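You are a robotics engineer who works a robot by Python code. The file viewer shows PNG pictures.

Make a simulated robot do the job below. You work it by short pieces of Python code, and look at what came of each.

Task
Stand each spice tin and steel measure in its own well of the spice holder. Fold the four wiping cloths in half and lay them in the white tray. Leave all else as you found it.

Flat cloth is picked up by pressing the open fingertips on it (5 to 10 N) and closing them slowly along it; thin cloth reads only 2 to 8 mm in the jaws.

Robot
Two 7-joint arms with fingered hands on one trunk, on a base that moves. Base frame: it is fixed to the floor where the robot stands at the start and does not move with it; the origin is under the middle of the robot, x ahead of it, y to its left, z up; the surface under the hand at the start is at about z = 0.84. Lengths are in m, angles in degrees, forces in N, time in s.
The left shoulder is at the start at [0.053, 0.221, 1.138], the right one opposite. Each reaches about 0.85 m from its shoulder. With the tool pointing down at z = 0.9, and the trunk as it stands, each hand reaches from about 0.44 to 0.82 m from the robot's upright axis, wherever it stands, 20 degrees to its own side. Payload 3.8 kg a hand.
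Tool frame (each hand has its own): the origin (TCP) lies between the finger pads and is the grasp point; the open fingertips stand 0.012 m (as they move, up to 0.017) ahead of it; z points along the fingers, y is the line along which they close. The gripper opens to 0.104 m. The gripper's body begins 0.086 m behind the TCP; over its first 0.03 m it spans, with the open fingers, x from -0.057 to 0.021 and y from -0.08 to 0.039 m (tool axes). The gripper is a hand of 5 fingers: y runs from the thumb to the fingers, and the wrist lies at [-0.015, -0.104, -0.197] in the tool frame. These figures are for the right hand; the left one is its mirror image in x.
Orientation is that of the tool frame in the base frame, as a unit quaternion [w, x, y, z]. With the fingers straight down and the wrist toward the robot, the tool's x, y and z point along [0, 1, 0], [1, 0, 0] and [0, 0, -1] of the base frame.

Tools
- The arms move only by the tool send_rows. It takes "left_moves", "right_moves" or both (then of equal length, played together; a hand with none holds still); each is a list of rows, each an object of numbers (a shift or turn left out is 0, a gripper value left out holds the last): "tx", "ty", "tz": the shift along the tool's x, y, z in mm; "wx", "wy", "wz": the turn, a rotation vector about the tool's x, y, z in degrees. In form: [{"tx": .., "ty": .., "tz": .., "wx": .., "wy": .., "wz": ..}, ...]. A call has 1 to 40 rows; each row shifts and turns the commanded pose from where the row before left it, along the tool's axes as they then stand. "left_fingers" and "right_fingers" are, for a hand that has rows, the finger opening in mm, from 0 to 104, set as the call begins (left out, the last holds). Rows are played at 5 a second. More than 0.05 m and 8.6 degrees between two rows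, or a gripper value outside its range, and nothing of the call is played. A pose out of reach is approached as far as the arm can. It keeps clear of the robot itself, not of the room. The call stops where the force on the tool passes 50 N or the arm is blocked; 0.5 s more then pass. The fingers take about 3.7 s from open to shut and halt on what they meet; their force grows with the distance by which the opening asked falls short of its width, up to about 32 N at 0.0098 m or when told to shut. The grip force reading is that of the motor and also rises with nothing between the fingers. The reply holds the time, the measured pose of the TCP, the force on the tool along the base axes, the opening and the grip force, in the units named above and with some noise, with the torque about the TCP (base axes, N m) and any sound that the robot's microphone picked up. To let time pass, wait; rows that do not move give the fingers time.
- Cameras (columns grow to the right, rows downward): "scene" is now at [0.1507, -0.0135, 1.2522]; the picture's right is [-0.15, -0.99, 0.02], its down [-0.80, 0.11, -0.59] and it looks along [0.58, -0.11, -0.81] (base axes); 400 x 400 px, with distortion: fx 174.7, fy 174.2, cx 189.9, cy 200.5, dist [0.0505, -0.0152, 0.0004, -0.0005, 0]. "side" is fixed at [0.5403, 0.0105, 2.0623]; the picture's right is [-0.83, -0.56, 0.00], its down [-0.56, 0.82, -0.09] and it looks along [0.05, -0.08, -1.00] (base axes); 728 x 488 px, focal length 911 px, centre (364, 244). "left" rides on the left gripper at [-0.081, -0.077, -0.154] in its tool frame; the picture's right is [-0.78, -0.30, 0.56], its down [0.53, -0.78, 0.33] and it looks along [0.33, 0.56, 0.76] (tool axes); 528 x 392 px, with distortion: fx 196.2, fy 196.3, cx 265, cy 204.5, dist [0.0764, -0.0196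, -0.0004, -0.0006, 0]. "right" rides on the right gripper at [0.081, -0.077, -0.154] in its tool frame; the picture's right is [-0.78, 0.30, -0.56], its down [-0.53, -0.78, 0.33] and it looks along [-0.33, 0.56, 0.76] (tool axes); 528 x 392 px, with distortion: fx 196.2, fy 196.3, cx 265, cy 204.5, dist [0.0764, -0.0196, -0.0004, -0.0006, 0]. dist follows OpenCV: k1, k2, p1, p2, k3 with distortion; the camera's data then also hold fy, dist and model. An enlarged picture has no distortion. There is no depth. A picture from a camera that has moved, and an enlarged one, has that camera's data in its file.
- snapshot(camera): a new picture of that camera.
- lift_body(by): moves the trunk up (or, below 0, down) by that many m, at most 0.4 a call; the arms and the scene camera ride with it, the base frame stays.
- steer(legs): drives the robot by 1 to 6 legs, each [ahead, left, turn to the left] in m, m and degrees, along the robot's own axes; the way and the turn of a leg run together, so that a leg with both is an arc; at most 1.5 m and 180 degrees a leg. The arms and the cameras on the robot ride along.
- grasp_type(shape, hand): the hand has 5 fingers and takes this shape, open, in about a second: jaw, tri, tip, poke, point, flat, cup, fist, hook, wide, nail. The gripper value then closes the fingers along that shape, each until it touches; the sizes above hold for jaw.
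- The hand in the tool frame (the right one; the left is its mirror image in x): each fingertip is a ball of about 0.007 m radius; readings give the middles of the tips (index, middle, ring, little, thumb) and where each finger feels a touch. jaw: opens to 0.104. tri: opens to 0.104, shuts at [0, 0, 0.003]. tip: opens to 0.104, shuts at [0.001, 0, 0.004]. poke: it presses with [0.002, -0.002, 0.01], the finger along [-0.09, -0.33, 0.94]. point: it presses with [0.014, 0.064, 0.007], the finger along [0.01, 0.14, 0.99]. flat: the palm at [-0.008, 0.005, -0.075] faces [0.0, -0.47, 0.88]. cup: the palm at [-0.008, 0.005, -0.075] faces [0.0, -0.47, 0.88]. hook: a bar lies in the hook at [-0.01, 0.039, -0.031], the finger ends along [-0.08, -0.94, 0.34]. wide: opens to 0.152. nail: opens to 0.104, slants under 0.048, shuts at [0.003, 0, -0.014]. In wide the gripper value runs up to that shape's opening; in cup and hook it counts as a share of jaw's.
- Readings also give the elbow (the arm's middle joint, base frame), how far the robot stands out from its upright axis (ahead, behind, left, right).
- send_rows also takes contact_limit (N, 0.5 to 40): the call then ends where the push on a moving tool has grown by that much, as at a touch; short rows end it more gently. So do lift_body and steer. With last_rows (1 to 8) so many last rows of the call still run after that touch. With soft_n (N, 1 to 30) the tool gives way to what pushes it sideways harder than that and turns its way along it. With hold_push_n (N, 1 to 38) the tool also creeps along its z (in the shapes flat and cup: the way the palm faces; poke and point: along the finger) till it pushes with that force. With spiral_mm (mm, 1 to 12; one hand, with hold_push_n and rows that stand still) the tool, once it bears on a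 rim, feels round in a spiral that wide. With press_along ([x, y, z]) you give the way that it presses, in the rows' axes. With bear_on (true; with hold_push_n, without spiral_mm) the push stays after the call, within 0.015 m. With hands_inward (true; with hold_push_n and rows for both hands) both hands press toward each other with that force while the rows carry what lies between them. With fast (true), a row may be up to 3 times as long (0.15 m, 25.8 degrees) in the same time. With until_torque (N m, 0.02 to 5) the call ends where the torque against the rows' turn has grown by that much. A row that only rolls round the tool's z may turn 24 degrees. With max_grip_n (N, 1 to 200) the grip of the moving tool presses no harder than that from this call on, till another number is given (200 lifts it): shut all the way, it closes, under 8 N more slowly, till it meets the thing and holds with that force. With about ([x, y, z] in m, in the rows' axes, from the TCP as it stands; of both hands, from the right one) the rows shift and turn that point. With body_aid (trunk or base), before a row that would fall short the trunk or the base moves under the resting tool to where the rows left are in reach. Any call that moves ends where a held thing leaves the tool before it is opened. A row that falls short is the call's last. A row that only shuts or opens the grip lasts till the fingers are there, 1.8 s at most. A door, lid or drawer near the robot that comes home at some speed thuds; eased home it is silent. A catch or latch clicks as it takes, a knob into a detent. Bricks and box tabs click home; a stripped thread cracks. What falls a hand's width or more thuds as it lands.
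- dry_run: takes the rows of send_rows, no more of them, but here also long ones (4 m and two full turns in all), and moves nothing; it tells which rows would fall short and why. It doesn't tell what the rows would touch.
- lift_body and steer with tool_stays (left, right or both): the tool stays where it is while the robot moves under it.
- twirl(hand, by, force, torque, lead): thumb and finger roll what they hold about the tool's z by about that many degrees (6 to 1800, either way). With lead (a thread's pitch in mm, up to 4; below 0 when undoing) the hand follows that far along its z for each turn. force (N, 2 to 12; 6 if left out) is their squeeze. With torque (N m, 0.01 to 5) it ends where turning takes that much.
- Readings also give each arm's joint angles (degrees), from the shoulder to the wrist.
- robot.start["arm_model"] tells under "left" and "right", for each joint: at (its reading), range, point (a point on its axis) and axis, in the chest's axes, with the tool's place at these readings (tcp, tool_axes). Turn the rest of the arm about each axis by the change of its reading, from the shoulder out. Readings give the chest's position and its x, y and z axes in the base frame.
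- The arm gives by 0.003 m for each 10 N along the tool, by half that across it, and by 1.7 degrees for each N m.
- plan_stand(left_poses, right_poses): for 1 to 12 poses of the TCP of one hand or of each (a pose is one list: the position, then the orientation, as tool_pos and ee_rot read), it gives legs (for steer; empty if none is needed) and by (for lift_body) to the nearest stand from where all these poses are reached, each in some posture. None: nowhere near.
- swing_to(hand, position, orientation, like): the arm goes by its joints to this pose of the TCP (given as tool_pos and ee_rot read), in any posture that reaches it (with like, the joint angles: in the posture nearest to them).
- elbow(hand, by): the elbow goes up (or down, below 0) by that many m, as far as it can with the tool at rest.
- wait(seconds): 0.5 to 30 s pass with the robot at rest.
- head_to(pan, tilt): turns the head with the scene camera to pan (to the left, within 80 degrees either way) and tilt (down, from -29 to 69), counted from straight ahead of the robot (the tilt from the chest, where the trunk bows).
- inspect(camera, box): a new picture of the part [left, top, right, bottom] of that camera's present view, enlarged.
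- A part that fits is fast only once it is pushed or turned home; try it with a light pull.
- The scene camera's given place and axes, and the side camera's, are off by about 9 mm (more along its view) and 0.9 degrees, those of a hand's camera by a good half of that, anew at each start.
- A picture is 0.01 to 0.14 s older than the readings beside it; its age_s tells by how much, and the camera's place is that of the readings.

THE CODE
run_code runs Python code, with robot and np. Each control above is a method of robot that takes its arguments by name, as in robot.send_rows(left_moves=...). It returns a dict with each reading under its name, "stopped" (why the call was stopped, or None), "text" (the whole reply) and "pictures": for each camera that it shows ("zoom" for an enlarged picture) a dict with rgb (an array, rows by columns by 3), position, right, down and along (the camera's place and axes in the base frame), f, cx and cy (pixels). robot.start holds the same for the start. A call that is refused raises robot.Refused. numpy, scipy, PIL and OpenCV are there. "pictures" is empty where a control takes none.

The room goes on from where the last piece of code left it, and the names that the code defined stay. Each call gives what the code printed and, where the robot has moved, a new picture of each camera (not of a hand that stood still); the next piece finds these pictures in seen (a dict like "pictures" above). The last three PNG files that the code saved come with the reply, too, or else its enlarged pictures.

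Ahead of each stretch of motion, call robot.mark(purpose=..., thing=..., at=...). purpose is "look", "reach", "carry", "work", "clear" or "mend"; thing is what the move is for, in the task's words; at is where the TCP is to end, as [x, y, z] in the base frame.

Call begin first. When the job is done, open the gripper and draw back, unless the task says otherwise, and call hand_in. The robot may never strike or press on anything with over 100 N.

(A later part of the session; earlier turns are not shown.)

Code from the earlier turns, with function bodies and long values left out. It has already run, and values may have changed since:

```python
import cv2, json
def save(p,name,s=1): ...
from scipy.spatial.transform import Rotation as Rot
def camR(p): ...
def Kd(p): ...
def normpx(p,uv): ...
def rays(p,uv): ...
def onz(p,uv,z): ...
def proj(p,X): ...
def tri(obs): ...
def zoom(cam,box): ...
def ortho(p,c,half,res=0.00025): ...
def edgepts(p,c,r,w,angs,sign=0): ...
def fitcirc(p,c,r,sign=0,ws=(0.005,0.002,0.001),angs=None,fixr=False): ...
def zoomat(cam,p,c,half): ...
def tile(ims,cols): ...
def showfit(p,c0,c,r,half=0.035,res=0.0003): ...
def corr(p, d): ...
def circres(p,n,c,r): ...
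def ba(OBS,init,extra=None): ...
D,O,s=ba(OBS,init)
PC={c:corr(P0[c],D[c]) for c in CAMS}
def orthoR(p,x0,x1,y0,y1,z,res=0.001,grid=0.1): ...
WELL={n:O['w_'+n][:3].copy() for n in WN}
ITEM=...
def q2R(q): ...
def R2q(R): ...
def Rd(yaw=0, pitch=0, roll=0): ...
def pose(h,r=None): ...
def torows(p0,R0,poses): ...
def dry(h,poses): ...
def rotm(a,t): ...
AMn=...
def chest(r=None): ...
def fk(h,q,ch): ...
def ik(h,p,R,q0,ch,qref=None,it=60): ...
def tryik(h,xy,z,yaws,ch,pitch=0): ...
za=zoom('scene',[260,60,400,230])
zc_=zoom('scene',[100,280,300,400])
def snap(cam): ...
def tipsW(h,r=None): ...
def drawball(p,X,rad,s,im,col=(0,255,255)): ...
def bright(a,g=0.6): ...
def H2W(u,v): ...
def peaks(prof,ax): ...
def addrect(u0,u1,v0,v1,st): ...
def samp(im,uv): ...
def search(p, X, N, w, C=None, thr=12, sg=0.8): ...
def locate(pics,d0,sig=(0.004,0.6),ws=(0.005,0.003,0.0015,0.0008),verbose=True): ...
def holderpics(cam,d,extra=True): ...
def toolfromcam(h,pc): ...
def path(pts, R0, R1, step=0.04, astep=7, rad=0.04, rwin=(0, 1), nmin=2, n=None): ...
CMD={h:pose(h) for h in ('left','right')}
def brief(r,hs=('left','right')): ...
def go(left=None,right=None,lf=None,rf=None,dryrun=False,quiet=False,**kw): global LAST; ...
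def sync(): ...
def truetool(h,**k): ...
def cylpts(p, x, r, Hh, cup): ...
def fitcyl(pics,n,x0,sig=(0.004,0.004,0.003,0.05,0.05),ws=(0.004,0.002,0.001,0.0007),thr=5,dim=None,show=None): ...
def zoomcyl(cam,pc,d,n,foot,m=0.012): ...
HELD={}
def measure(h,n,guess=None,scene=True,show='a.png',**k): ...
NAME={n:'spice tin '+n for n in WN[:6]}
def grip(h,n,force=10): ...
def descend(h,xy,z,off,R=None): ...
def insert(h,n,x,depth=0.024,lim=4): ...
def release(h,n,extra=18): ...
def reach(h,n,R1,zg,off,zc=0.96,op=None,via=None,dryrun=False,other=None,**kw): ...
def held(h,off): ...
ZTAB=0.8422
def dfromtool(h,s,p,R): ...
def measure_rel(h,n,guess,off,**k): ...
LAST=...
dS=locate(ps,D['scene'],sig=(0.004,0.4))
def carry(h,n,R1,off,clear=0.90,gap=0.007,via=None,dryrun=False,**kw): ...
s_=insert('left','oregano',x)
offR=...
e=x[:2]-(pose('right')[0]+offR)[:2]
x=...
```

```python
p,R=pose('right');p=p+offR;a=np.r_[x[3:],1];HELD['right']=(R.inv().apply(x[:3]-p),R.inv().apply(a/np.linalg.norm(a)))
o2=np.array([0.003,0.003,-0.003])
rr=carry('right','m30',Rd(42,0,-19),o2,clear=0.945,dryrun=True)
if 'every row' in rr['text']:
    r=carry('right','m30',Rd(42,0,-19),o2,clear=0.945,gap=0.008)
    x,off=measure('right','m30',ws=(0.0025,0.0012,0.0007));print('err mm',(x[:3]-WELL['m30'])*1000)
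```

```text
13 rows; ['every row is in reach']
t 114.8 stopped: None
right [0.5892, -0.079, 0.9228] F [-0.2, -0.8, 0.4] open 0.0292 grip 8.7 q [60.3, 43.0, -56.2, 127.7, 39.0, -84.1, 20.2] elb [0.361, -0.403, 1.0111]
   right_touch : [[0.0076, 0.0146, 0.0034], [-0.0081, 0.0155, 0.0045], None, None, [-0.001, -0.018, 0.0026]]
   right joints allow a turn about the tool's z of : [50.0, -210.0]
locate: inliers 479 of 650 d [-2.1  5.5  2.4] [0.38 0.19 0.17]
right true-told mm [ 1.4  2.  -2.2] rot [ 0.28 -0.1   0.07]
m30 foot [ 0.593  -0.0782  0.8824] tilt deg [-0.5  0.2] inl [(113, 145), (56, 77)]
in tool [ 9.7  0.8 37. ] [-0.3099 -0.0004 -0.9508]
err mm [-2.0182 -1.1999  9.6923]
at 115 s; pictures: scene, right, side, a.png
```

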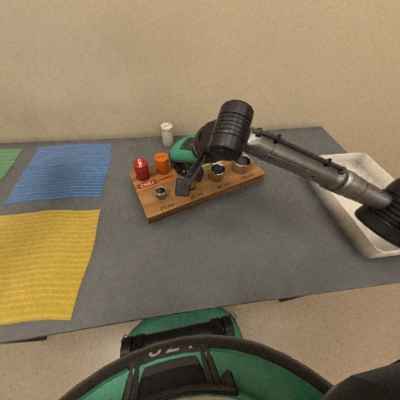

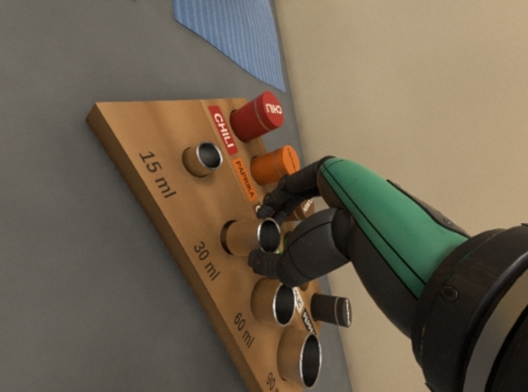

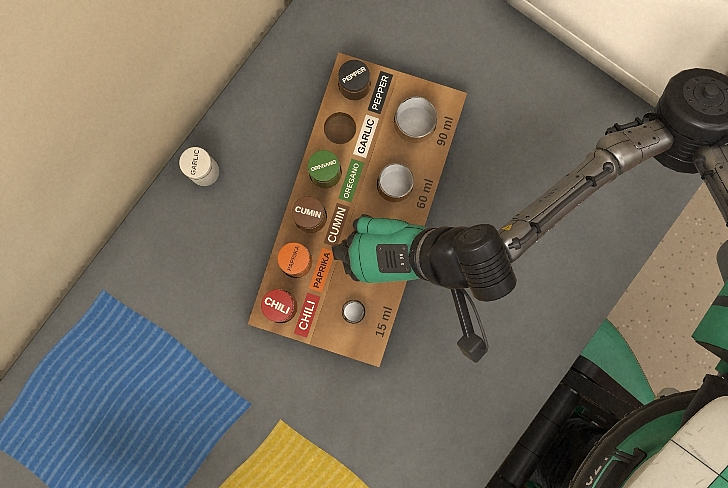

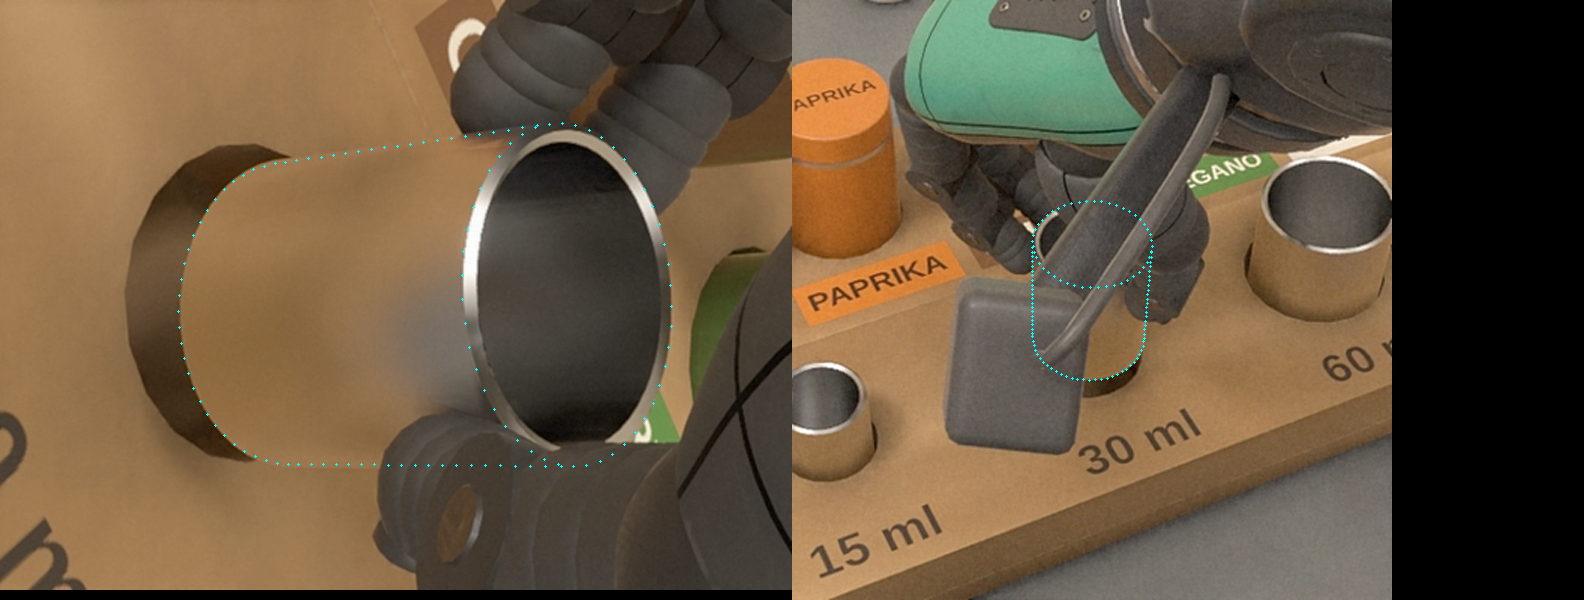

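```python
s_=insert('right','m30',x)
if s_>16.5:
    release('right','m30',15)
    offR=np.array([0.002,0.004,-0.003])
    p0,R0=CMD['right'];tg=np.r_[ITEM['garlic'],0.935]-offR-[0.006,0,0]
    pa=path([p0,np.r_[p0[:2],0.975],np.r_[tg[0]-0.01,tg[1],0.975],tg],R0,Rd(65,0,-20),rad=0.025,step=0.035,rwin=(0.15,0.7))
    rr=go(right=pa,dryrun=True)
    if 'every row' in rr['text']:
        robot.mark(purpose='reach',thing=NAME['garlic'],at=[0.84,-0.037,0.898])
        go(right=pa,rf=55)
        x=measure_rel('right','garlic',np.r_[ITEM['garlic'],ZTAB,0,0],offR,sig=(0.004,0.004,0.001,0.005,0.005))
```

```text
right off by [-0.4  0.   5. ] 0.4
sunk mm 20.0 F [-0.1, -1.5, 2.3] True
t 118.9 stopped: None
right [0.5913, -0.0771, 0.8927] F [-0.3, -1.2, 0.4] open 0.0503 grip 0.1 q [57.2, 43.1, -58.4, 126.3, 34.9, -80.5, 20.4] elb [0.353, -0.403, 1.0]
   left_mean force : [-0.26, -0.12, 0.17]
   right_mean force : [-0.32, -1.22, 1.07]
   right joints allow a turn about the tool's z of : [60.0, -210.0]
12 rows; ['every row is in reach']
t 122.0 stopped: None
right [0.8345, -0.0384, 0.9377] F [-0.5, -0.8, -0.1] open 0.0541 grip 0.1 q [80.5, 11.2, -52.4, 52.5, 61.4, -63.0, -41.5] elb [0.4518, -0.255, 1.0669]
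   right joints allow a turn about the tool's z of : [120.0, -20.0]
garlic foot [ 0.8448 -0.0337  0.8421] tilt deg [-0.3  0.4] inl [(114, 116)]
in tool [24.9  4.4 89.5]
at 122 s; pictures: scene, right, side, a.png
```

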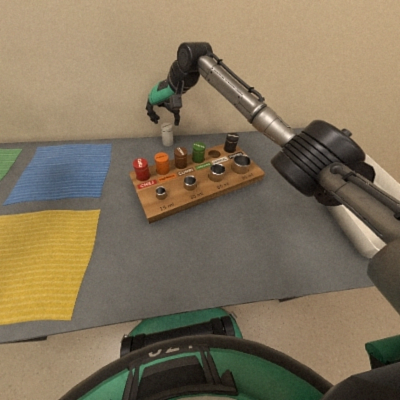

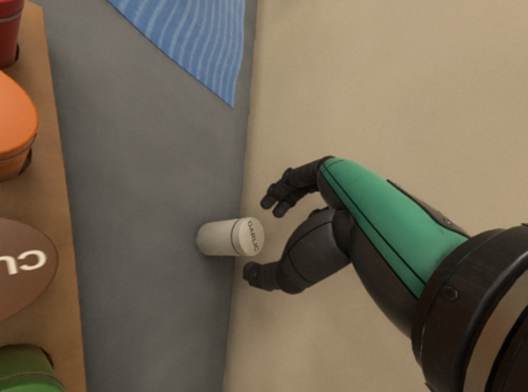

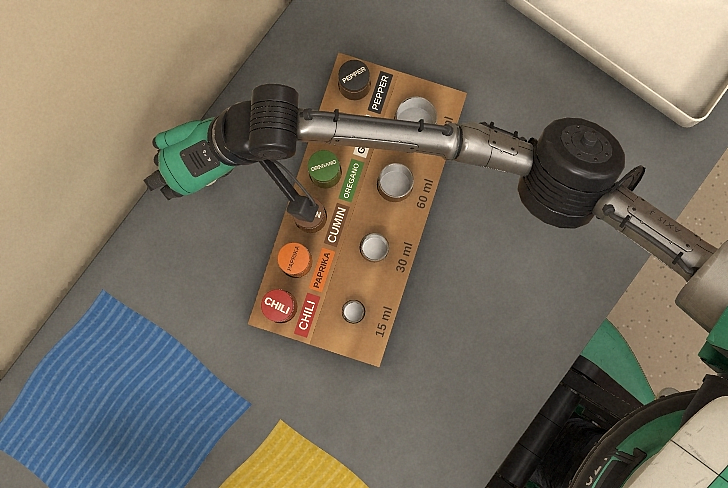

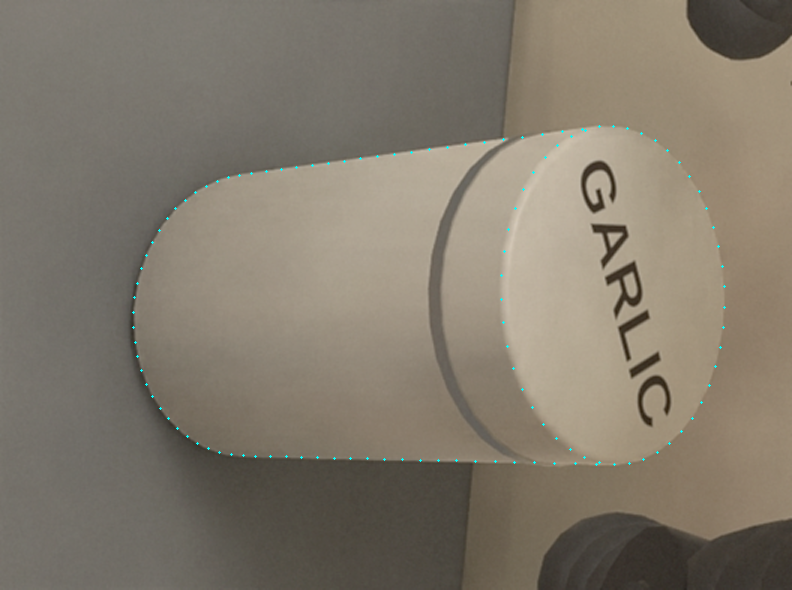

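```python
descend('right',[0.8428,-0.0332],0.896,offR,Rd(65,0,-20));print(pose('right')[0]+offR,LAST['right_force'])
r=grip('right','garlic',10)
assert sum(t is not None for t in r['right_touch'])>=3
x=measure_rel('right','garlic',np.r_[x[:3],0,0],offR,sig=(0.004,0.004,0.001,0.05,0.05))
p,R=pose('right');p=p+offR;a=np.r_[x[3:],1];HELD['right']=(R.inv().apply(x[:3]-p),R.inv().apply(a/np.linalg.norm(a)))
o2=np.array([0.0015,0.0035,-0.0025])
rr=carry('right','garlic',Rd(20,0,-20),o2,clear=0.945,dryrun=True)
if 'every row' in rr['text'] and np.degrees(np.linalg.norm(x[3:]))<4:
    r=carry('right','garlic',Rd(20,0,-20),o2,clear=0.945,gap=0.008)
    x,off=measure('right','garlic',ws=(0.0025,0.0012,0.0007));print('err mm',(x[:3]-WELL['garlic'])*1000)
```

```text
[ 0.8431 -0.0344  0.8955] [-0.5, -0.9, 0.0]
t 124.6 stopped: None
right [0.8412, -0.0384, 0.8985] F [-0.6, -0.7, 0.0] open 0.0347 grip 9.7 q [78.1, 9.3, -52.5, 47.8, 61.1, -58.7, -44.9] elb [0.45, -0.245, 1.0549]
   left_mean force : [-0.31, -0.14, 0.12]
   right_mean force : [-0.48, -0.8, 0.18]
   right_touch : [[0.0069, 0.0191, 0.0038], [-0.0085, 0.0185, 0.0027], None, None, [0.0019, -0.0202, 0.0018]]
   right joints allow a turn about the tool's z of : [120.0, -10.0]
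garlic foot [ 0.8455 -0.0344  0.8421] tilt deg [-0.   0.9] inl [(78, 95)]
in tool [16.3  1.1 50.9]
13 rows; ['every row is in reach']
t 127.5 stopped: None
right [0.7188, -0.1838, 0.936] F [-0.1, -0.9, 0.5] open 0.033 grip 9.9 q [68.8, 41.4, -55.0, 102.4, 37.3, -82.7, 21.0] elb [0.3821, -0.3969, 1.0369]
   right_touch : [[0.0065, 0.0187, 0.0046], [-0.008, 0.0176, 0.0041], None, None, [-0.0005, -0.0206, 0.0028]]
   right joints allow a turn about the tool's z of : [150.0, -120.0]
locate: inliers 644 of 890 d [-2.9  4.   1.7] [0.45 0.1  0.04]
right true-told mm [ 1.6  3.8 -2.3] rot [0.23 0.   0.22]
garlic foot [ 0.7223 -0.1825  0.8802] tilt deg [-0.3  1.7] inl [(94, 100), (64, 75)]
in tool [15.4  1.  51.3] [-0.3138  0.004  -0.9495]
err mm [ 0.1476 -1.2184  7.5093]
at 128 s; pictures: scene, right, side, a.png
```

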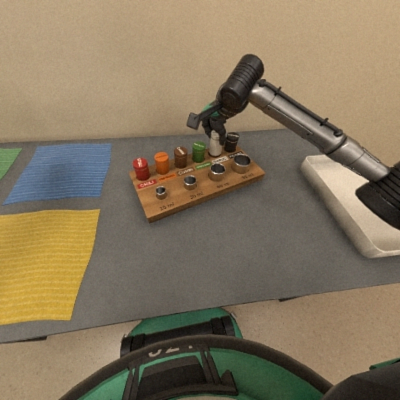

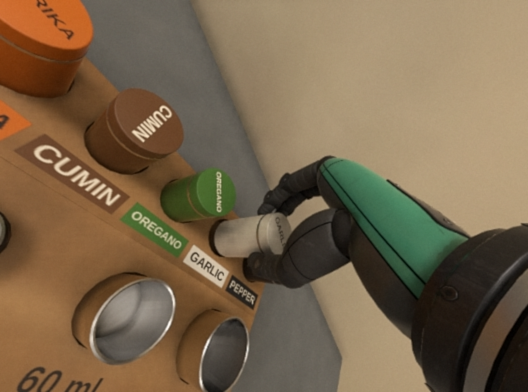

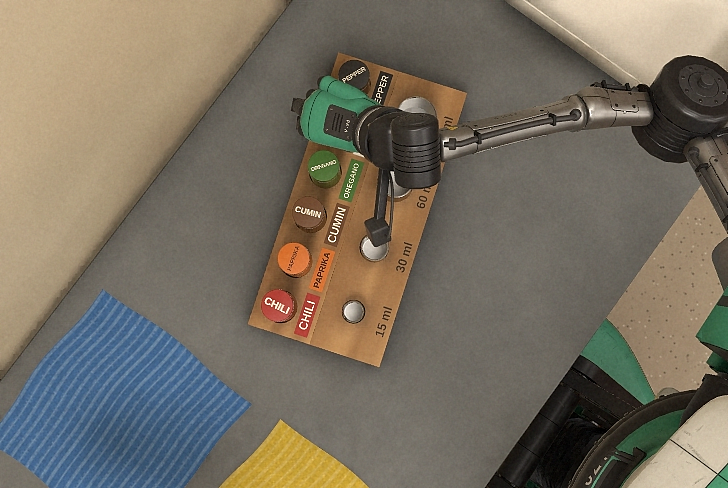

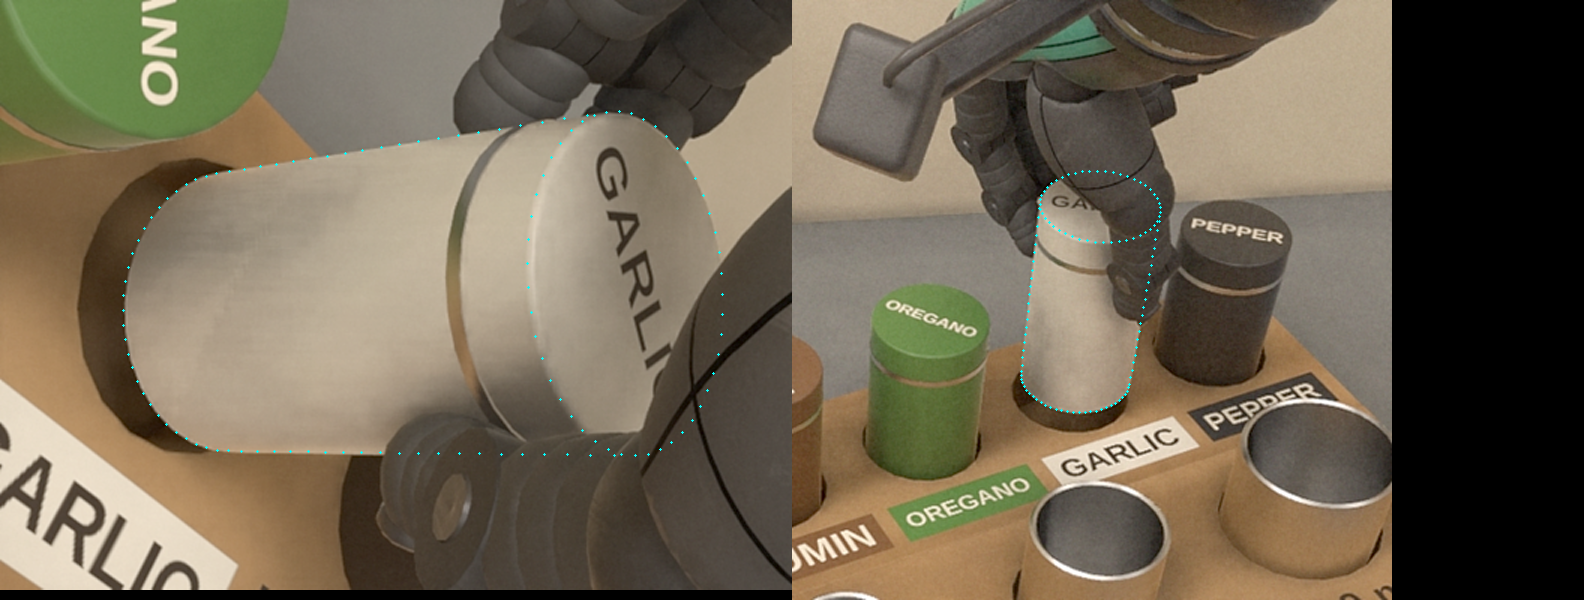

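```python
s_=insert('right','garlic',x)
if s_>16.5: release('right','garlic',15)
sd=corr(snap('side'),D['side'])
save(zoom('side',[490,0,728,140]),'a.png',1.5)
sl=snap('left');pl_,Rl_=pose('left');dl=dfromtool('left',sl,pl_+[0.003,0.007,0.0],Rl_)
save(orthoR(corr(sl,dl),0.25,0.95,0.1,0.9,ZTAB,0.0008,grid=0.05),'b.png')
```

```text
right off by [ 0.1 -0.7  4.8] 0.3
sunk mm 18.6 F [-0.1, -0.9, 1.5] True
t 131.6 stopped: None
right [0.7185, -0.1829, 0.9092] F [-0.3, -0.8, 1.0] open 0.0547 grip 0.1 q [66.0, 41.5, -56.0, 102.0, 34.9, -80.0, 22.0] elb [0.3772, -0.3961, 1.0269]
   left_mean force : [-0.23, -0.08, 0.17]
   right_mean force : [-0.16, -1.01, 1.32]
   right joints allow a turn about the tool's z of : [70.0, -120.0]
at 132 s; pictures: scene, right, side, a.png, b.png
```

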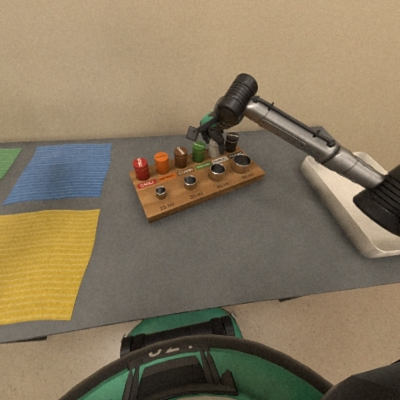

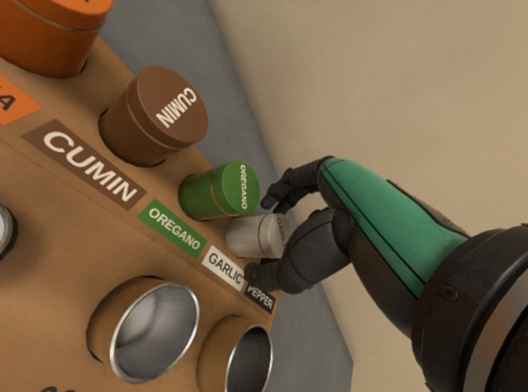

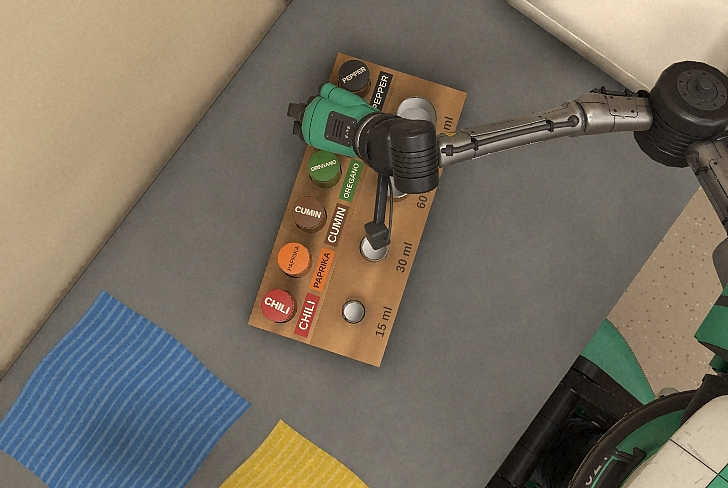

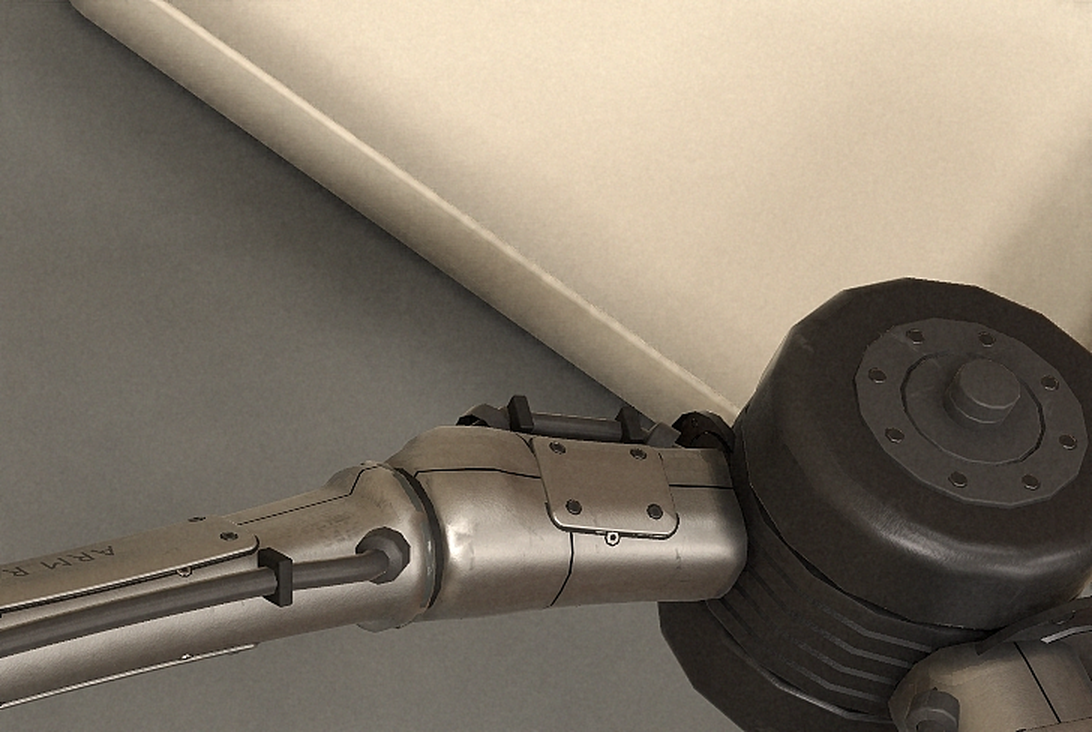

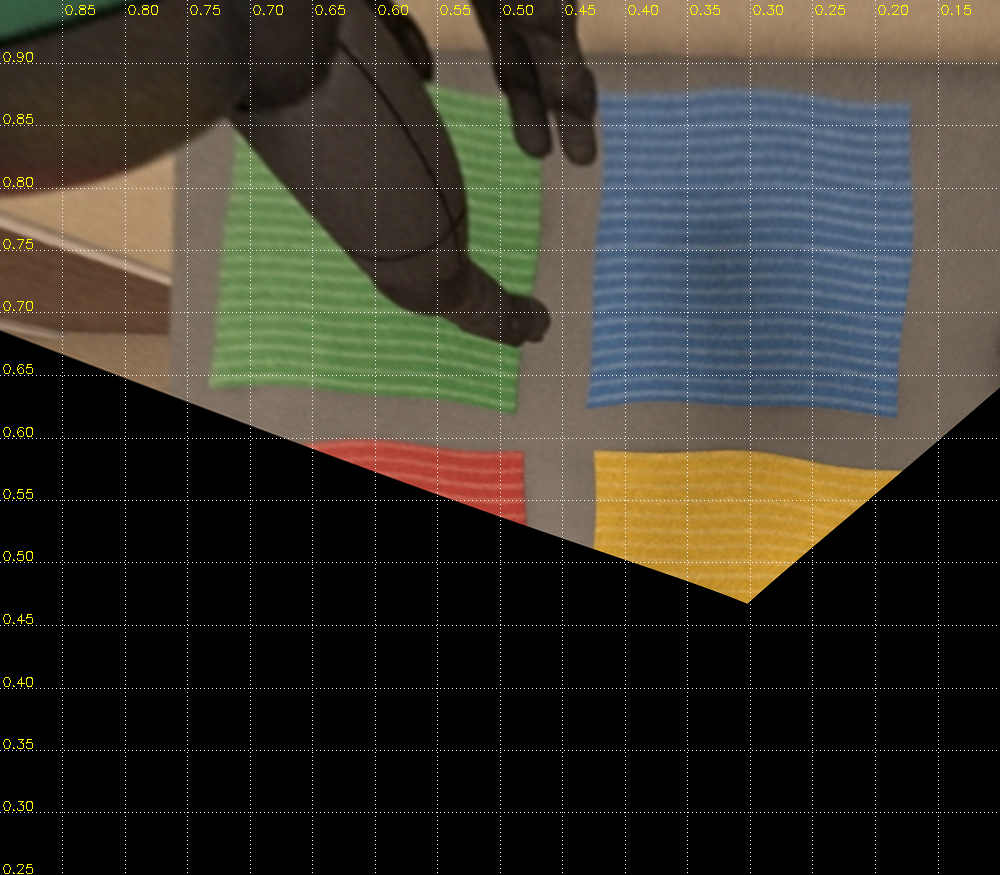

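```python
zac=corr(za,D['scene'])
print('near-left rim',tri([(zac,np.array([668,858])/2.5),(PC['side'],np.array([1397,247])/2)]))
for z in (0.88,0.885,0.89):
    print(z,[np.round(onz(zac,np.array(u)/2.5,z),3) for u in [(347,434),(645,420),(668,858),(998,830),(998,778)]],np.round(onz(PC['side'],np.array([[1050,0],[1380,238]])/2,z),3).tolist())
print('floor',[np.round(onz(zac,np.array(u)/2.5,0.845),3) for u in [(610,470),(940,815),(420,480)]])
print('foot',[np.round(onz(zac,np.array(u)/2.5,0.842),3) for u in [(312,500),(610,910),(980,880)]])
save(tile([orthoR(PC['scene'],0.25,0.8,-0.8,-0.3,0.885,0.0008,grid=0.05),orthoR(PC['side'],0.25,0.8,-0.8,-0.3,0.885,0.0008,grid=0.05)],2),'a.png')
```

```text
near-left rim (array([ 0.3381, -0.4501,  0.8885]), [np.float64(0.0023647071755731274), np.float64(0.0023647071755730524)])
0.88 [array([ 0.658, -0.474,  0.88 ]), array([ 0.648, -0.673,  0.88 ]), array([ 0.341, -0.463,  0.88 ]), array([ 0.333, -0.626,  0.88 ]), array([ 0.36 , -0.652,  0.88 ])] [[0.618, -0.461, 0.88], [0.351, -0.45, 0.88]]
0.885 [array([ 0.651, -0.468,  0.885]), array([ 0.642, -0.664,  0.885]), array([ 0.339, -0.457,  0.885]), array([ 0.331, -0.618,  0.885]), array([ 0.357, -0.644,  0.885])] [[0.618, -0.459, 0.885], [0.352, -0.448, 0.885]]
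0.89 [array([ 0.644, -0.462,  0.89 ]), array([ 0.635, -0.656,  0.89 ]), array([ 0.336, -0.451,  0.89 ]), array([ 0.328, -0.61 ,  0.89 ]), array([ 0.354, -0.635,  0.89 ])] [[0.617, -0.457, 0.89], [0.352, -0.446, 0.89]]
floor [array([ 0.645, -0.673,  0.845]), array([ 0.362, -0.661,  0.845]), array([ 0.652, -0.54 ,  0.845])]
foot [array([ 0.645, -0.463,  0.842]), array([ 0.338, -0.46 ,  0.842]), array([ 0.326, -0.653,  0.842])]
at 132 s; pictures: a.png
```

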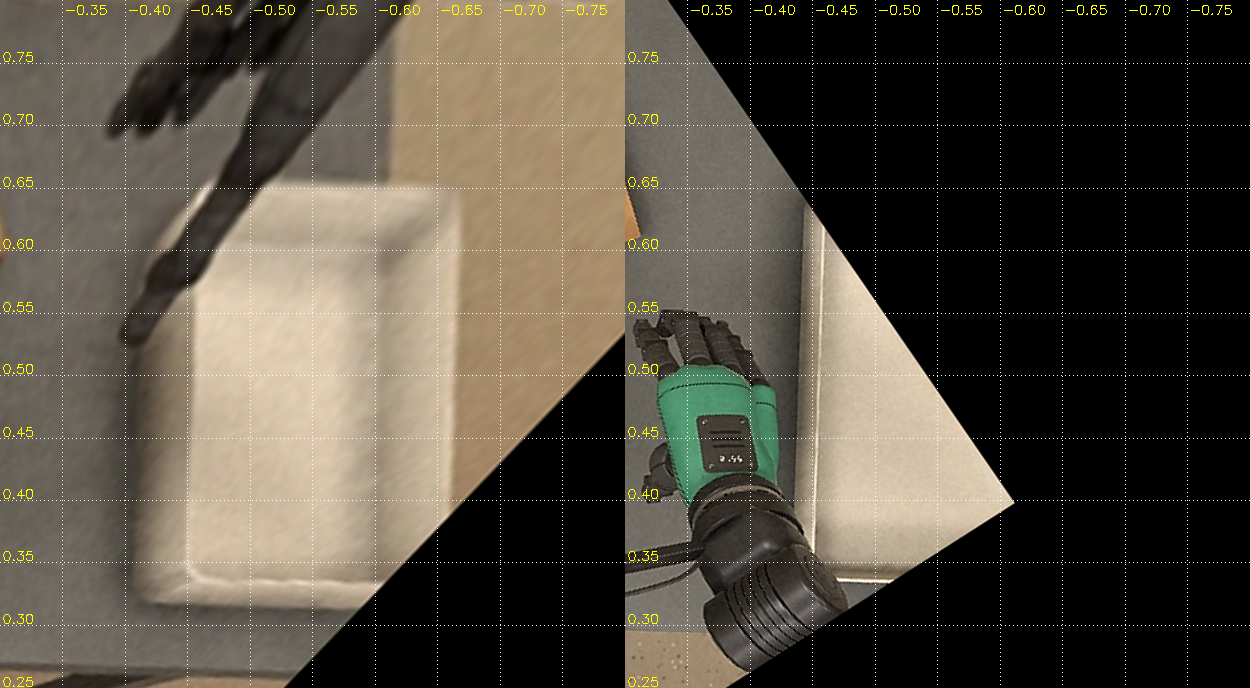

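```python
def base(r=None):
    r=r or LAST;b=r['robot x, y, heading'];return np.array([b[0],b[1],0.]),b[2]
def Rz(a): return Rot.from_euler('z',a,degrees=True)
def rebase(pR,frm,to):
    # pose given for stand frm -> the same pose relative to the robot at stand to
    Q=Rz(to[1]-frm[1]);return (to[0]+Q.apply(pR[0]-frm[0]),Q*pR[1])
def leg(frm,to):
    th=np.radians(to[1]-frm[1]);d=Rz(-frm[1]).apply(to[0]-frm[0])[:2]
    V=np.eye(2) if abs(th)<1e-4 else np.array([[np.sin(th),-(1-np.cos(th))],[1-np.cos(th),np.sin(th)]])/th
    a=np.linalg.solve(V,d);return [float(a[0]),float(a[1]),float(np.degrees(th))]
def St(x,y,h): return (np.array([x,y,0.]),h)
def pair(c,yaw,sep=0.195,toe=14,pitch=1.2,roll=2):
    l=Rz(yaw).apply([0,1,0])
    return {'left':(np.array(c)+l*sep/2,Rd(yaw-toe,pitch,-roll)),'right':(np.array(c)-l*sep/2,Rd(yaw+toe,pitch,roll))}
def check(stand,pairs,label=''):
    cur=base();a={}
    for h in ('left','right'):
        a[h]=[rebase(P[h],stand,cur) for P in pairs];q=LAST[h+'_joint angles'];s=[]
        for p_,R_ in a[h]:
            q,e,PP=ik(h,p_,R_,q,chest());s.append('%s e%.0f elbz%.2f'%(np.round(q).astype(int).tolist(),e*1000,PP[3][2]))
        print(label,h,s)
    return a
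a=check(St(0.115,0.10,18),[pair([0.746,0.30,z],-1.5) for z in (0.95,0.85,1.05)],'blue')
a['right']=[(CMD['right'][0]+[0,0,0.08],CMD['right'][1])]+a['right'];a['left']=[CMD['left']]+a['left']
go(left=a['left'],right=a['right'],dryrun=True)
a=check(St(0.04,-0.22,-57),[pair([0.492,y,z],-92.3,pitch=pt) for y,z,pt in ((-0.62,1.05,1),(-0.6,0.95,1),(-0.52,0.86,20))],'tray')
a['right']=[(CMD['right'][0]+[0,0,0.08],CMD['right'][1])]+a['right'];a['left']=[CMD['left']]+a['left']
go(left=a['left'],right=a['right'],dryrun=True);
```

```text
blue left ['[90, 27, -73, 62, 79, -60, 1] e0 elbz1.11', '[81, 25, -75, 59, 76, -50, -2] e0 elbz1.07', '[99, 24, -70, 58, 82, -69, 0] e0 elbz1.15']
blue right ['[70, 25, -50, 91, 32, -89, 50] e0 elbz1.02', '[61, 26, -54, 88, 26, -78, 53] e0 elbz0.99', '[80, 21, -47, 87, 37, -98, 47] e0 elbz1.07']
4 rows; ['every row is in reach']
tray left ['[96, 46, -66, 67, 99, -77, -29] e0 elbz1.14', '[84, 53, -67, 76, 99, -66, -31] e0 elbz1.10', '[55, 74, -59, 91, 129, -40, -62] e0 elbz1.08']
tray right ['[95, 1, -69, 85, 43, -113, 89] e0 elbz1.13', '[85, 2, -77, 90, 37, -108, 96] e0 elbz1.08', '[81, -10, -99, 91, 22, -113, 116] e0 elbz1.05']
4 rows; ['every row is in reach']
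at 132 s; pictures: scene, side
```

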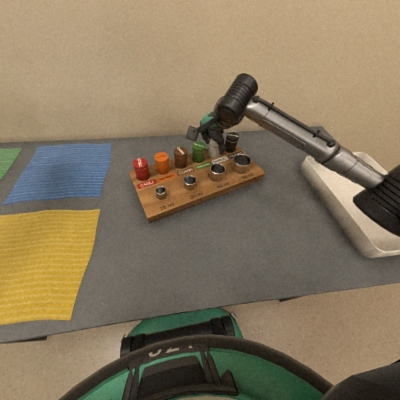

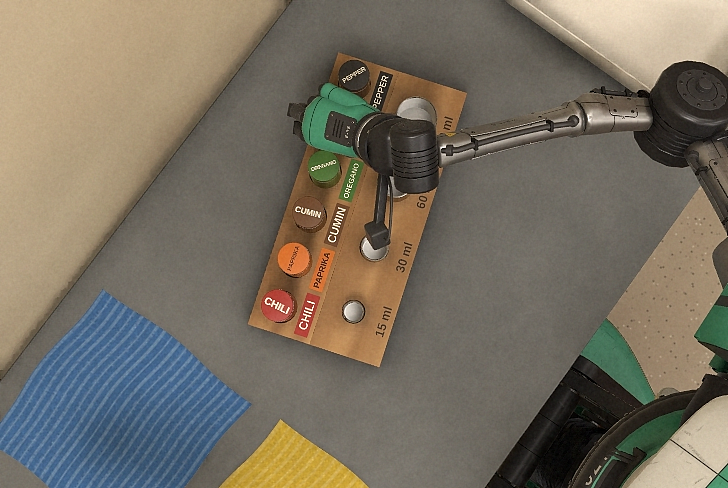

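```python
qL0=np.array([85,35,-70,80,75,-60,0.]);qR0=np.array([68,30,-55,95,35,-85,45.])
def margin(stand,pairs):
    cur=base();m=1e9;out={}
    for h,q in (('left',qL0),('right',qR0)):
        for P in pairs:
            p_,R_=rebase(P[h],stand,cur);q,e,PP=ik(h,p_,R_,q,chest(),it=30)
            rg=AMn[h]['rng'];mm=min((q-rg[:,0]).min(),(rg[:,1]-q).min(),(q[3]-35)*0.7,abs(q[5])-15,(PP[3][2]-0.975)*500,(85-q[1]))-e*3000;m=min(m,mm)
        out[h]=np.round(q).astype(int).tolist()
    return m,out
prs=[pair([0.492,y,z],-92.3,pitch=pt) for y,z,pt in ((-0.62,1.05,1),(-0.62,0.95,1),(-0.51,0.86,15))]
res=[]
for xx in (0.04,0.08,0.11):
    for yy in (-0.05,-0.1,-0.15,-0.2):
        for hd in (-45,-55,-65):
            m,o=margin(St(xx,yy,hd),prs);res.append((round(m,1),xx,yy,hd,o))
for a in sorted(res,key=lambda a:-a[0])[:10]: print(a)
import os;print(sorted(os.listdir('.'))[:12])
zcc=corr(zc_,D['scene'])
for z in (0.1,0.25): print(z,[np.round(onz(zcc,np.array(u)/2.5,z),3) for u in [(400,483),(680,515),(122,618),(570,468),(215,538)]])
```

```text
(np.float64(9.3), 0.04, -0.15, -65, {'left': [53, 75, -54, 88, 119, -41, -51], 'right': [67, -11, -84, 84, 5, -104, 93]})
(np.float64(4.6), 0.08, -0.1, -65, {'left': [57, 67, -56, 89, 107, -40, -39], 'right': [66, 0, -80, 93, 4, -102, 89]})
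(np.float64(3.7), 0.08, -0.15, -65, {'left': [54, 78, -58, 97, 115, -35, -43], 'right': [65, -3, -84, 95, 4, -108, 94]})
(np.float64(1.9), 0.04, -0.2, -55, {'left': [57, 66, -55, 88, 113, -47, -51], 'right': [76, -4, -92, 93, 19, -113, 110]})
(np.float64(1.9), 0.08, -0.2, -45, {'left': [62, 50, -59, 87, 102, -49, -43], 'right': [94, 9, -106, 111, 42, -113, 134]})
(np.float64(1.8), 0.08, -0.15, -55, {'left': [60, 59, -57, 89, 103, -44, -40], 'right': [71, 8, -87, 103, 12, -112, 104]})
(np.float64(1.8), 0.11, -0.2, -45, {'left': [62, 52, -61, 94, 99, -46, -37], 'right': [97, 12, -110, 118, 45, -113, 139]})
(np.float64(1.7), 0.11, -0.15, -45, {'left': [65, 42, -61, 84, 95, -48, -36], 'right': [89, 22, -102, 118, 33, -113, 126]})
(np.float64(1.7), 0.11, -0.15, -55, {'left': [60, 60, -60, 95, 99, -41, -34], 'right': [77, 13, -93, 110, 19, -113, 111]})
(np.float64(1.6), 0.08, -0.2, -55, {'left': [56, 69, -57, 97, 109, -41, -43], 'right': [85, 1, -100, 104, 31, -113, 122]})
['.link', '.mark', '.new', '.shown', 'a.png', 'b.png', 'c.png', 'now.json', 'pics', 'printed.txt']
0.1 [array([ 0.249, -0.003,  0.1  ]), array([ 0.17 , -0.303,  0.1  ]), array([0.176, 0.294, 0.1  ]), array([ 0.233, -0.194,  0.1  ]), array([0.23, 0.2 , 0.1 ])]
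0.25 [array([ 0.236, -0.004,  0.25 ]), array([ 0.168, -0.265,  0.25 ]), array([0.172, 0.254, 0.25 ]), array([ 0.222, -0.17 ,  0.25 ]), array([0.22 , 0.172, 0.25 ])]
at 132 s; pictures: none, as the robot has not moved
```

```python
SB=St(0.115,0.10,18);cur=base();PP=pair([0.715,0.30,0.995],-1.5,sep=0.21)
tl=rebase(PP['left'],SB,cur);tr=rebase(PP['right'],SB,cur);print(tl[0],tr[0])
p0,R0=CMD['right'];par=path([p0,p0+[0,0.008,0.075],tr[0]],R0,tr[1],rad=0.025,step=0.03,rwin=(0.3,1))
p0,R0=CMD['left'];pal=path([p0,tl[0]],R0,tl[1])
rr=go(left=pal,right=par,dryrun=True)
if 'every row' in rr['text']:
    robot.mark(purpose='reach',thing='blue wiping cloth',at=[0.746,0.30,0.85])
    go(left=pal,right=par)
    lg=leg(base(),SB);print(lg)
    LAST=robot.steer(legs=[lg]);sync();brief(LAST);print(LAST['robot x, y, heading'],LAST['chest position'])
```

```text
[0.7815 0.1084 0.995 ] [ 0.7121 -0.0898  0.995 ]
10 rows; ['every row is in reach']
t 134.1 stopped: None
left [0.7808, 0.1082, 0.9957] F [-0.2, -0.2, 0.2] open 0.053 grip 0.1 q [92.5, 33.3, -71.3, 72.8, 78.9, -64.9, 5.2] elb [0.4301, 0.3581, 1.121]
right [0.7122, -0.0908, 0.9946] F [0.2, 0.1, -0.3] open 0.0547 grip 0.0 q [71.8, 26.1, -48.2, 98.5, 34.5, -97.3, 52.4] elb [0.422, -0.33, 1.0351]
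   left joints allow a turn about the tool's z of : [50.0, -110.0]
   right joints allow a turn about the tool's z of : [110.0, -130.0]
[0.016109195792179593, 0.09676409760388699, 17.8]
t 135.6 stopped: None
left [0.7182, 0.3973, 0.9954] F [0.1, -0.3, 0.3] open 0.053 grip 0.1 q [92.4, 33.3, -71.3, 72.9, 78.8, -64.8, 5.3] elb [0.307, 0.53, 1.1209]
right [0.713, 0.1877, 0.9944] F [0.0, -0.3, 0.2] open 0.0547 grip 0.1 q [71.7, 26.1, -48.2, 98.5, 34.5, -97.2, 52.4] elb [0.509, -0.1272, 1.034]
[0.1195, 0.09, 17.8] [0.1324, 0.0963, 1.1452]
at 136 s; pictures: scene, right, left, side
```

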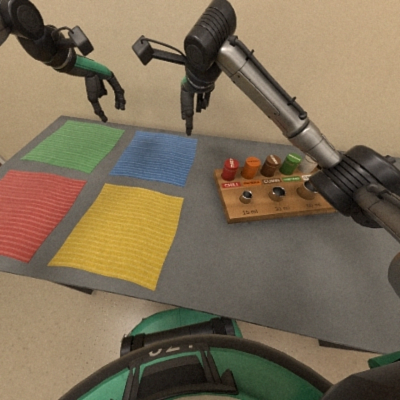

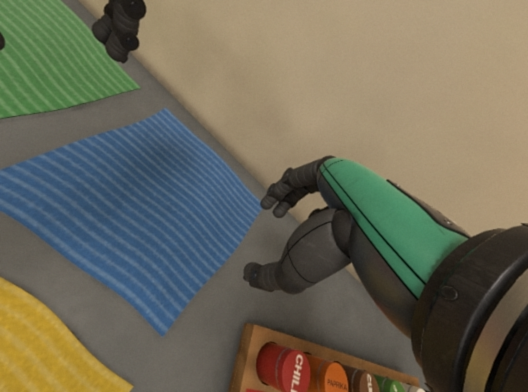

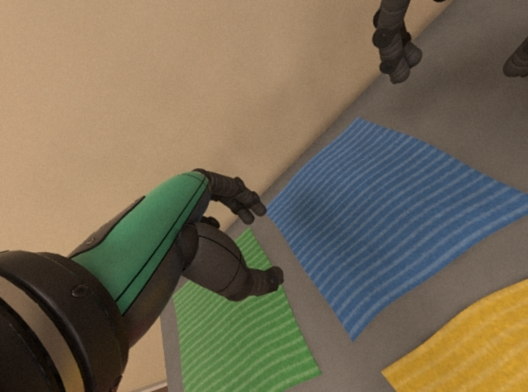

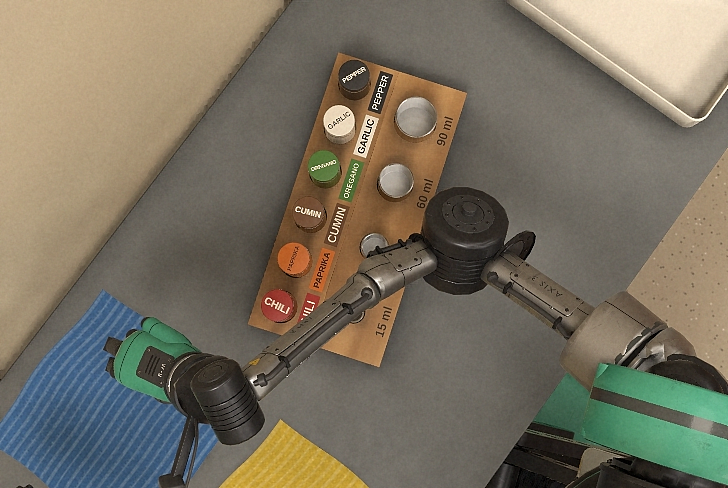

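```python
sS,ps=holderpics('scene',D['scene']);dS=locate(ps,dS,sig=(0.002,0.2));pS=corr(sS,dS)
zc1=corr(zoom('scene',[0,105,205,300]),dS)
ZC=ZTAB+0.002
HUE={'blue':(98,118),'green':(35,75),'yellow':(17,32),'red':(-8,8)}
def clothmask(o,col):
    hsv=cv2.cvtColor(cv2.GaussianBlur(o,(0,0),1),cv2.COLOR_RGB2HSV).astype(int);hh=hsv[...,0];hh=np.where(hh>160,hh-180,hh)
    smin={'blue':35,'green':55,'yellow':125,'red':105}[col]
    m=((hh>=HUE[col][0])&(hh<=HUE[col][1])&(hsv[...,1]>smin)).astype(np.uint8)
    m=cv2.morphologyEx(m,cv2.MORPH_CLOSE,np.ones((5,5)));m=cv2.morphologyEx(m,cv2.MORPH_OPEN,np.ones((3,3)))
    n,lab,st,_=cv2.connectedComponentsWithStats(m)
    return (lab==1+st[1:,4].argmax()) if n>1 else m>0
def outline(p,col,box,z=None,res=0.0005):
    x0,x1,y0,y1=box;o=orthoR(p,x0,x1,y0,y1,z or ZC,res,grid=0);m=clothmask(o,col)
    c=max(cv2.findContours(m.astype(np.uint8),cv2.RETR_EXTERNAL,cv2.CHAIN_APPROX_NONE)[0],key=len)[:,0]
    P=np.c_[x1-c[:,1]*res,y1-c[:,0]*res]
    K=np.array([P[(P@np.array(d)).argmax()] for d in ((1,1),(1,-1),(-1,-1),(-1,1))])  # far-left, far-right, near-right, near-left
    return P,K
def pinchpts(P,K,inset=0.026):
    out={}
    for h,(a,b),s in (('left',(K[0],K[3]),-1),('right',(K[1],K[2]),1)):
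        u=((K[0]+K[1])-(K[2]+K[3]));u/=np.linalg.norm(u);v=np.array([-u[1],u[0]])
        m=(a+b)/2;near=P[(abs((P-m)@u)<0.004)&(abs((P-m)@v)<0.03)]
        m=m+v*(((near-m)@v).mean() if len(near) else 0)+s*inset*v
        far=P[np.linalg.norm(P-(a+s*inset*v),axis=1)<0.012];nr=P[np.linalg.norm(P-(b+s*inset*v),axis=1)<0.012]
        if len(far) and len(nr): m=m+u*((((far-m)@u).mean()+((nr-m)@u).mean())/2)
        out[h]=m
    return out,np.degrees(np.arctan2(u[1],u[0]))
BOX={'blue':(0.59,0.9,0.14,0.46),'green':(0.6,0.92,0.44,0.77),'yellow':(0.3,0.61,0.15,0.47),'red':(0.3,0.63,0.455,0.78)}
CL={}
for col in BOX:
    P,K=outline(zc1,col,BOX[col]);CL[col]=(P,K);print(col,np.round(K,3).tolist(),pinchpts(P,K))
OFFH={'left':np.array([0.003,0.007,0.0005]),'right':np.array([0.001,0.003,-0.003])}
def handcam(h,box=None):
    s=snap(h);p,R=pose(h);d=dfromtool(h,s,p+OFFH[h],R);return corr(s if box is None else zoom(h,box),d)
ims=[orthoR(zc1,0.28,0.92,0.12,0.8,ZC,0.001,grid=0.05)]
for h in ('left','right'):
    pc=handcam(h);P,K=outline(pc,'blue',BOX['blue']);print(h,np.round(K,3).tolist(),pinchpts(P,K));ims.append(orthoR(pc,0.58,0.92,0.12,0.47,ZC,0.0006,grid=0.05))
save(tile(ims,3),'a.png')
```

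```text
locate: inliers 555 of 692 d [ 1.2 -1.3 -2.7] [-0.47  0.63  0.36]
blue [[0.866, 0.417], [0.857, 0.174], [0.611, 0.182], [0.617, 0.427]] ({'left': array([0.7426, 0.3949]), 'right': array([0.7352, 0.1969])}, np.float64(-2.144689910644189))
green [[0.881, 0.703], [0.862, 0.466], [0.612, 0.484], [0.632, 0.726]] ({'left': array([0.7573, 0.6903]), 'right': array([0.7392, 0.4912])}, np.float64(-4.697118174990407))
yellow [[0.582, 0.418], [0.568, 0.18], [0.32, 0.196], [0.337, 0.44]] ({'left': array([0.4596, 0.4028]), 'right': array([0.4454, 0.2066])}, np.float64(-4.412049608968923))
red [[0.585, 0.722], [0.58, 0.479], [0.335, 0.484], [0.342, 0.558]] ({'left': array([0.4601, 0.6269]), 'right': array([0.4613, 0.502 ])}, np.float64(17.99354168907049))
left [[0.872, 0.412], [0.866, 0.175], [0.631, 0.184], [0.626, 0.43]] ({'left': array([0.7512, 0.397 ]), 'right': array([0.7434, 0.1982])}, np.float64(-3.1501722162832664))
right [[0.872, 0.42], [0.854, 0.176], [0.614, 0.185], [0.654, 0.428]] ({'left': array([0.7615, 0.3967]), 'right': array([0.74  , 0.1989])}, np.float64(-2.123407362639031))
at 136 s; pictures: none, as the robot has not moved
```

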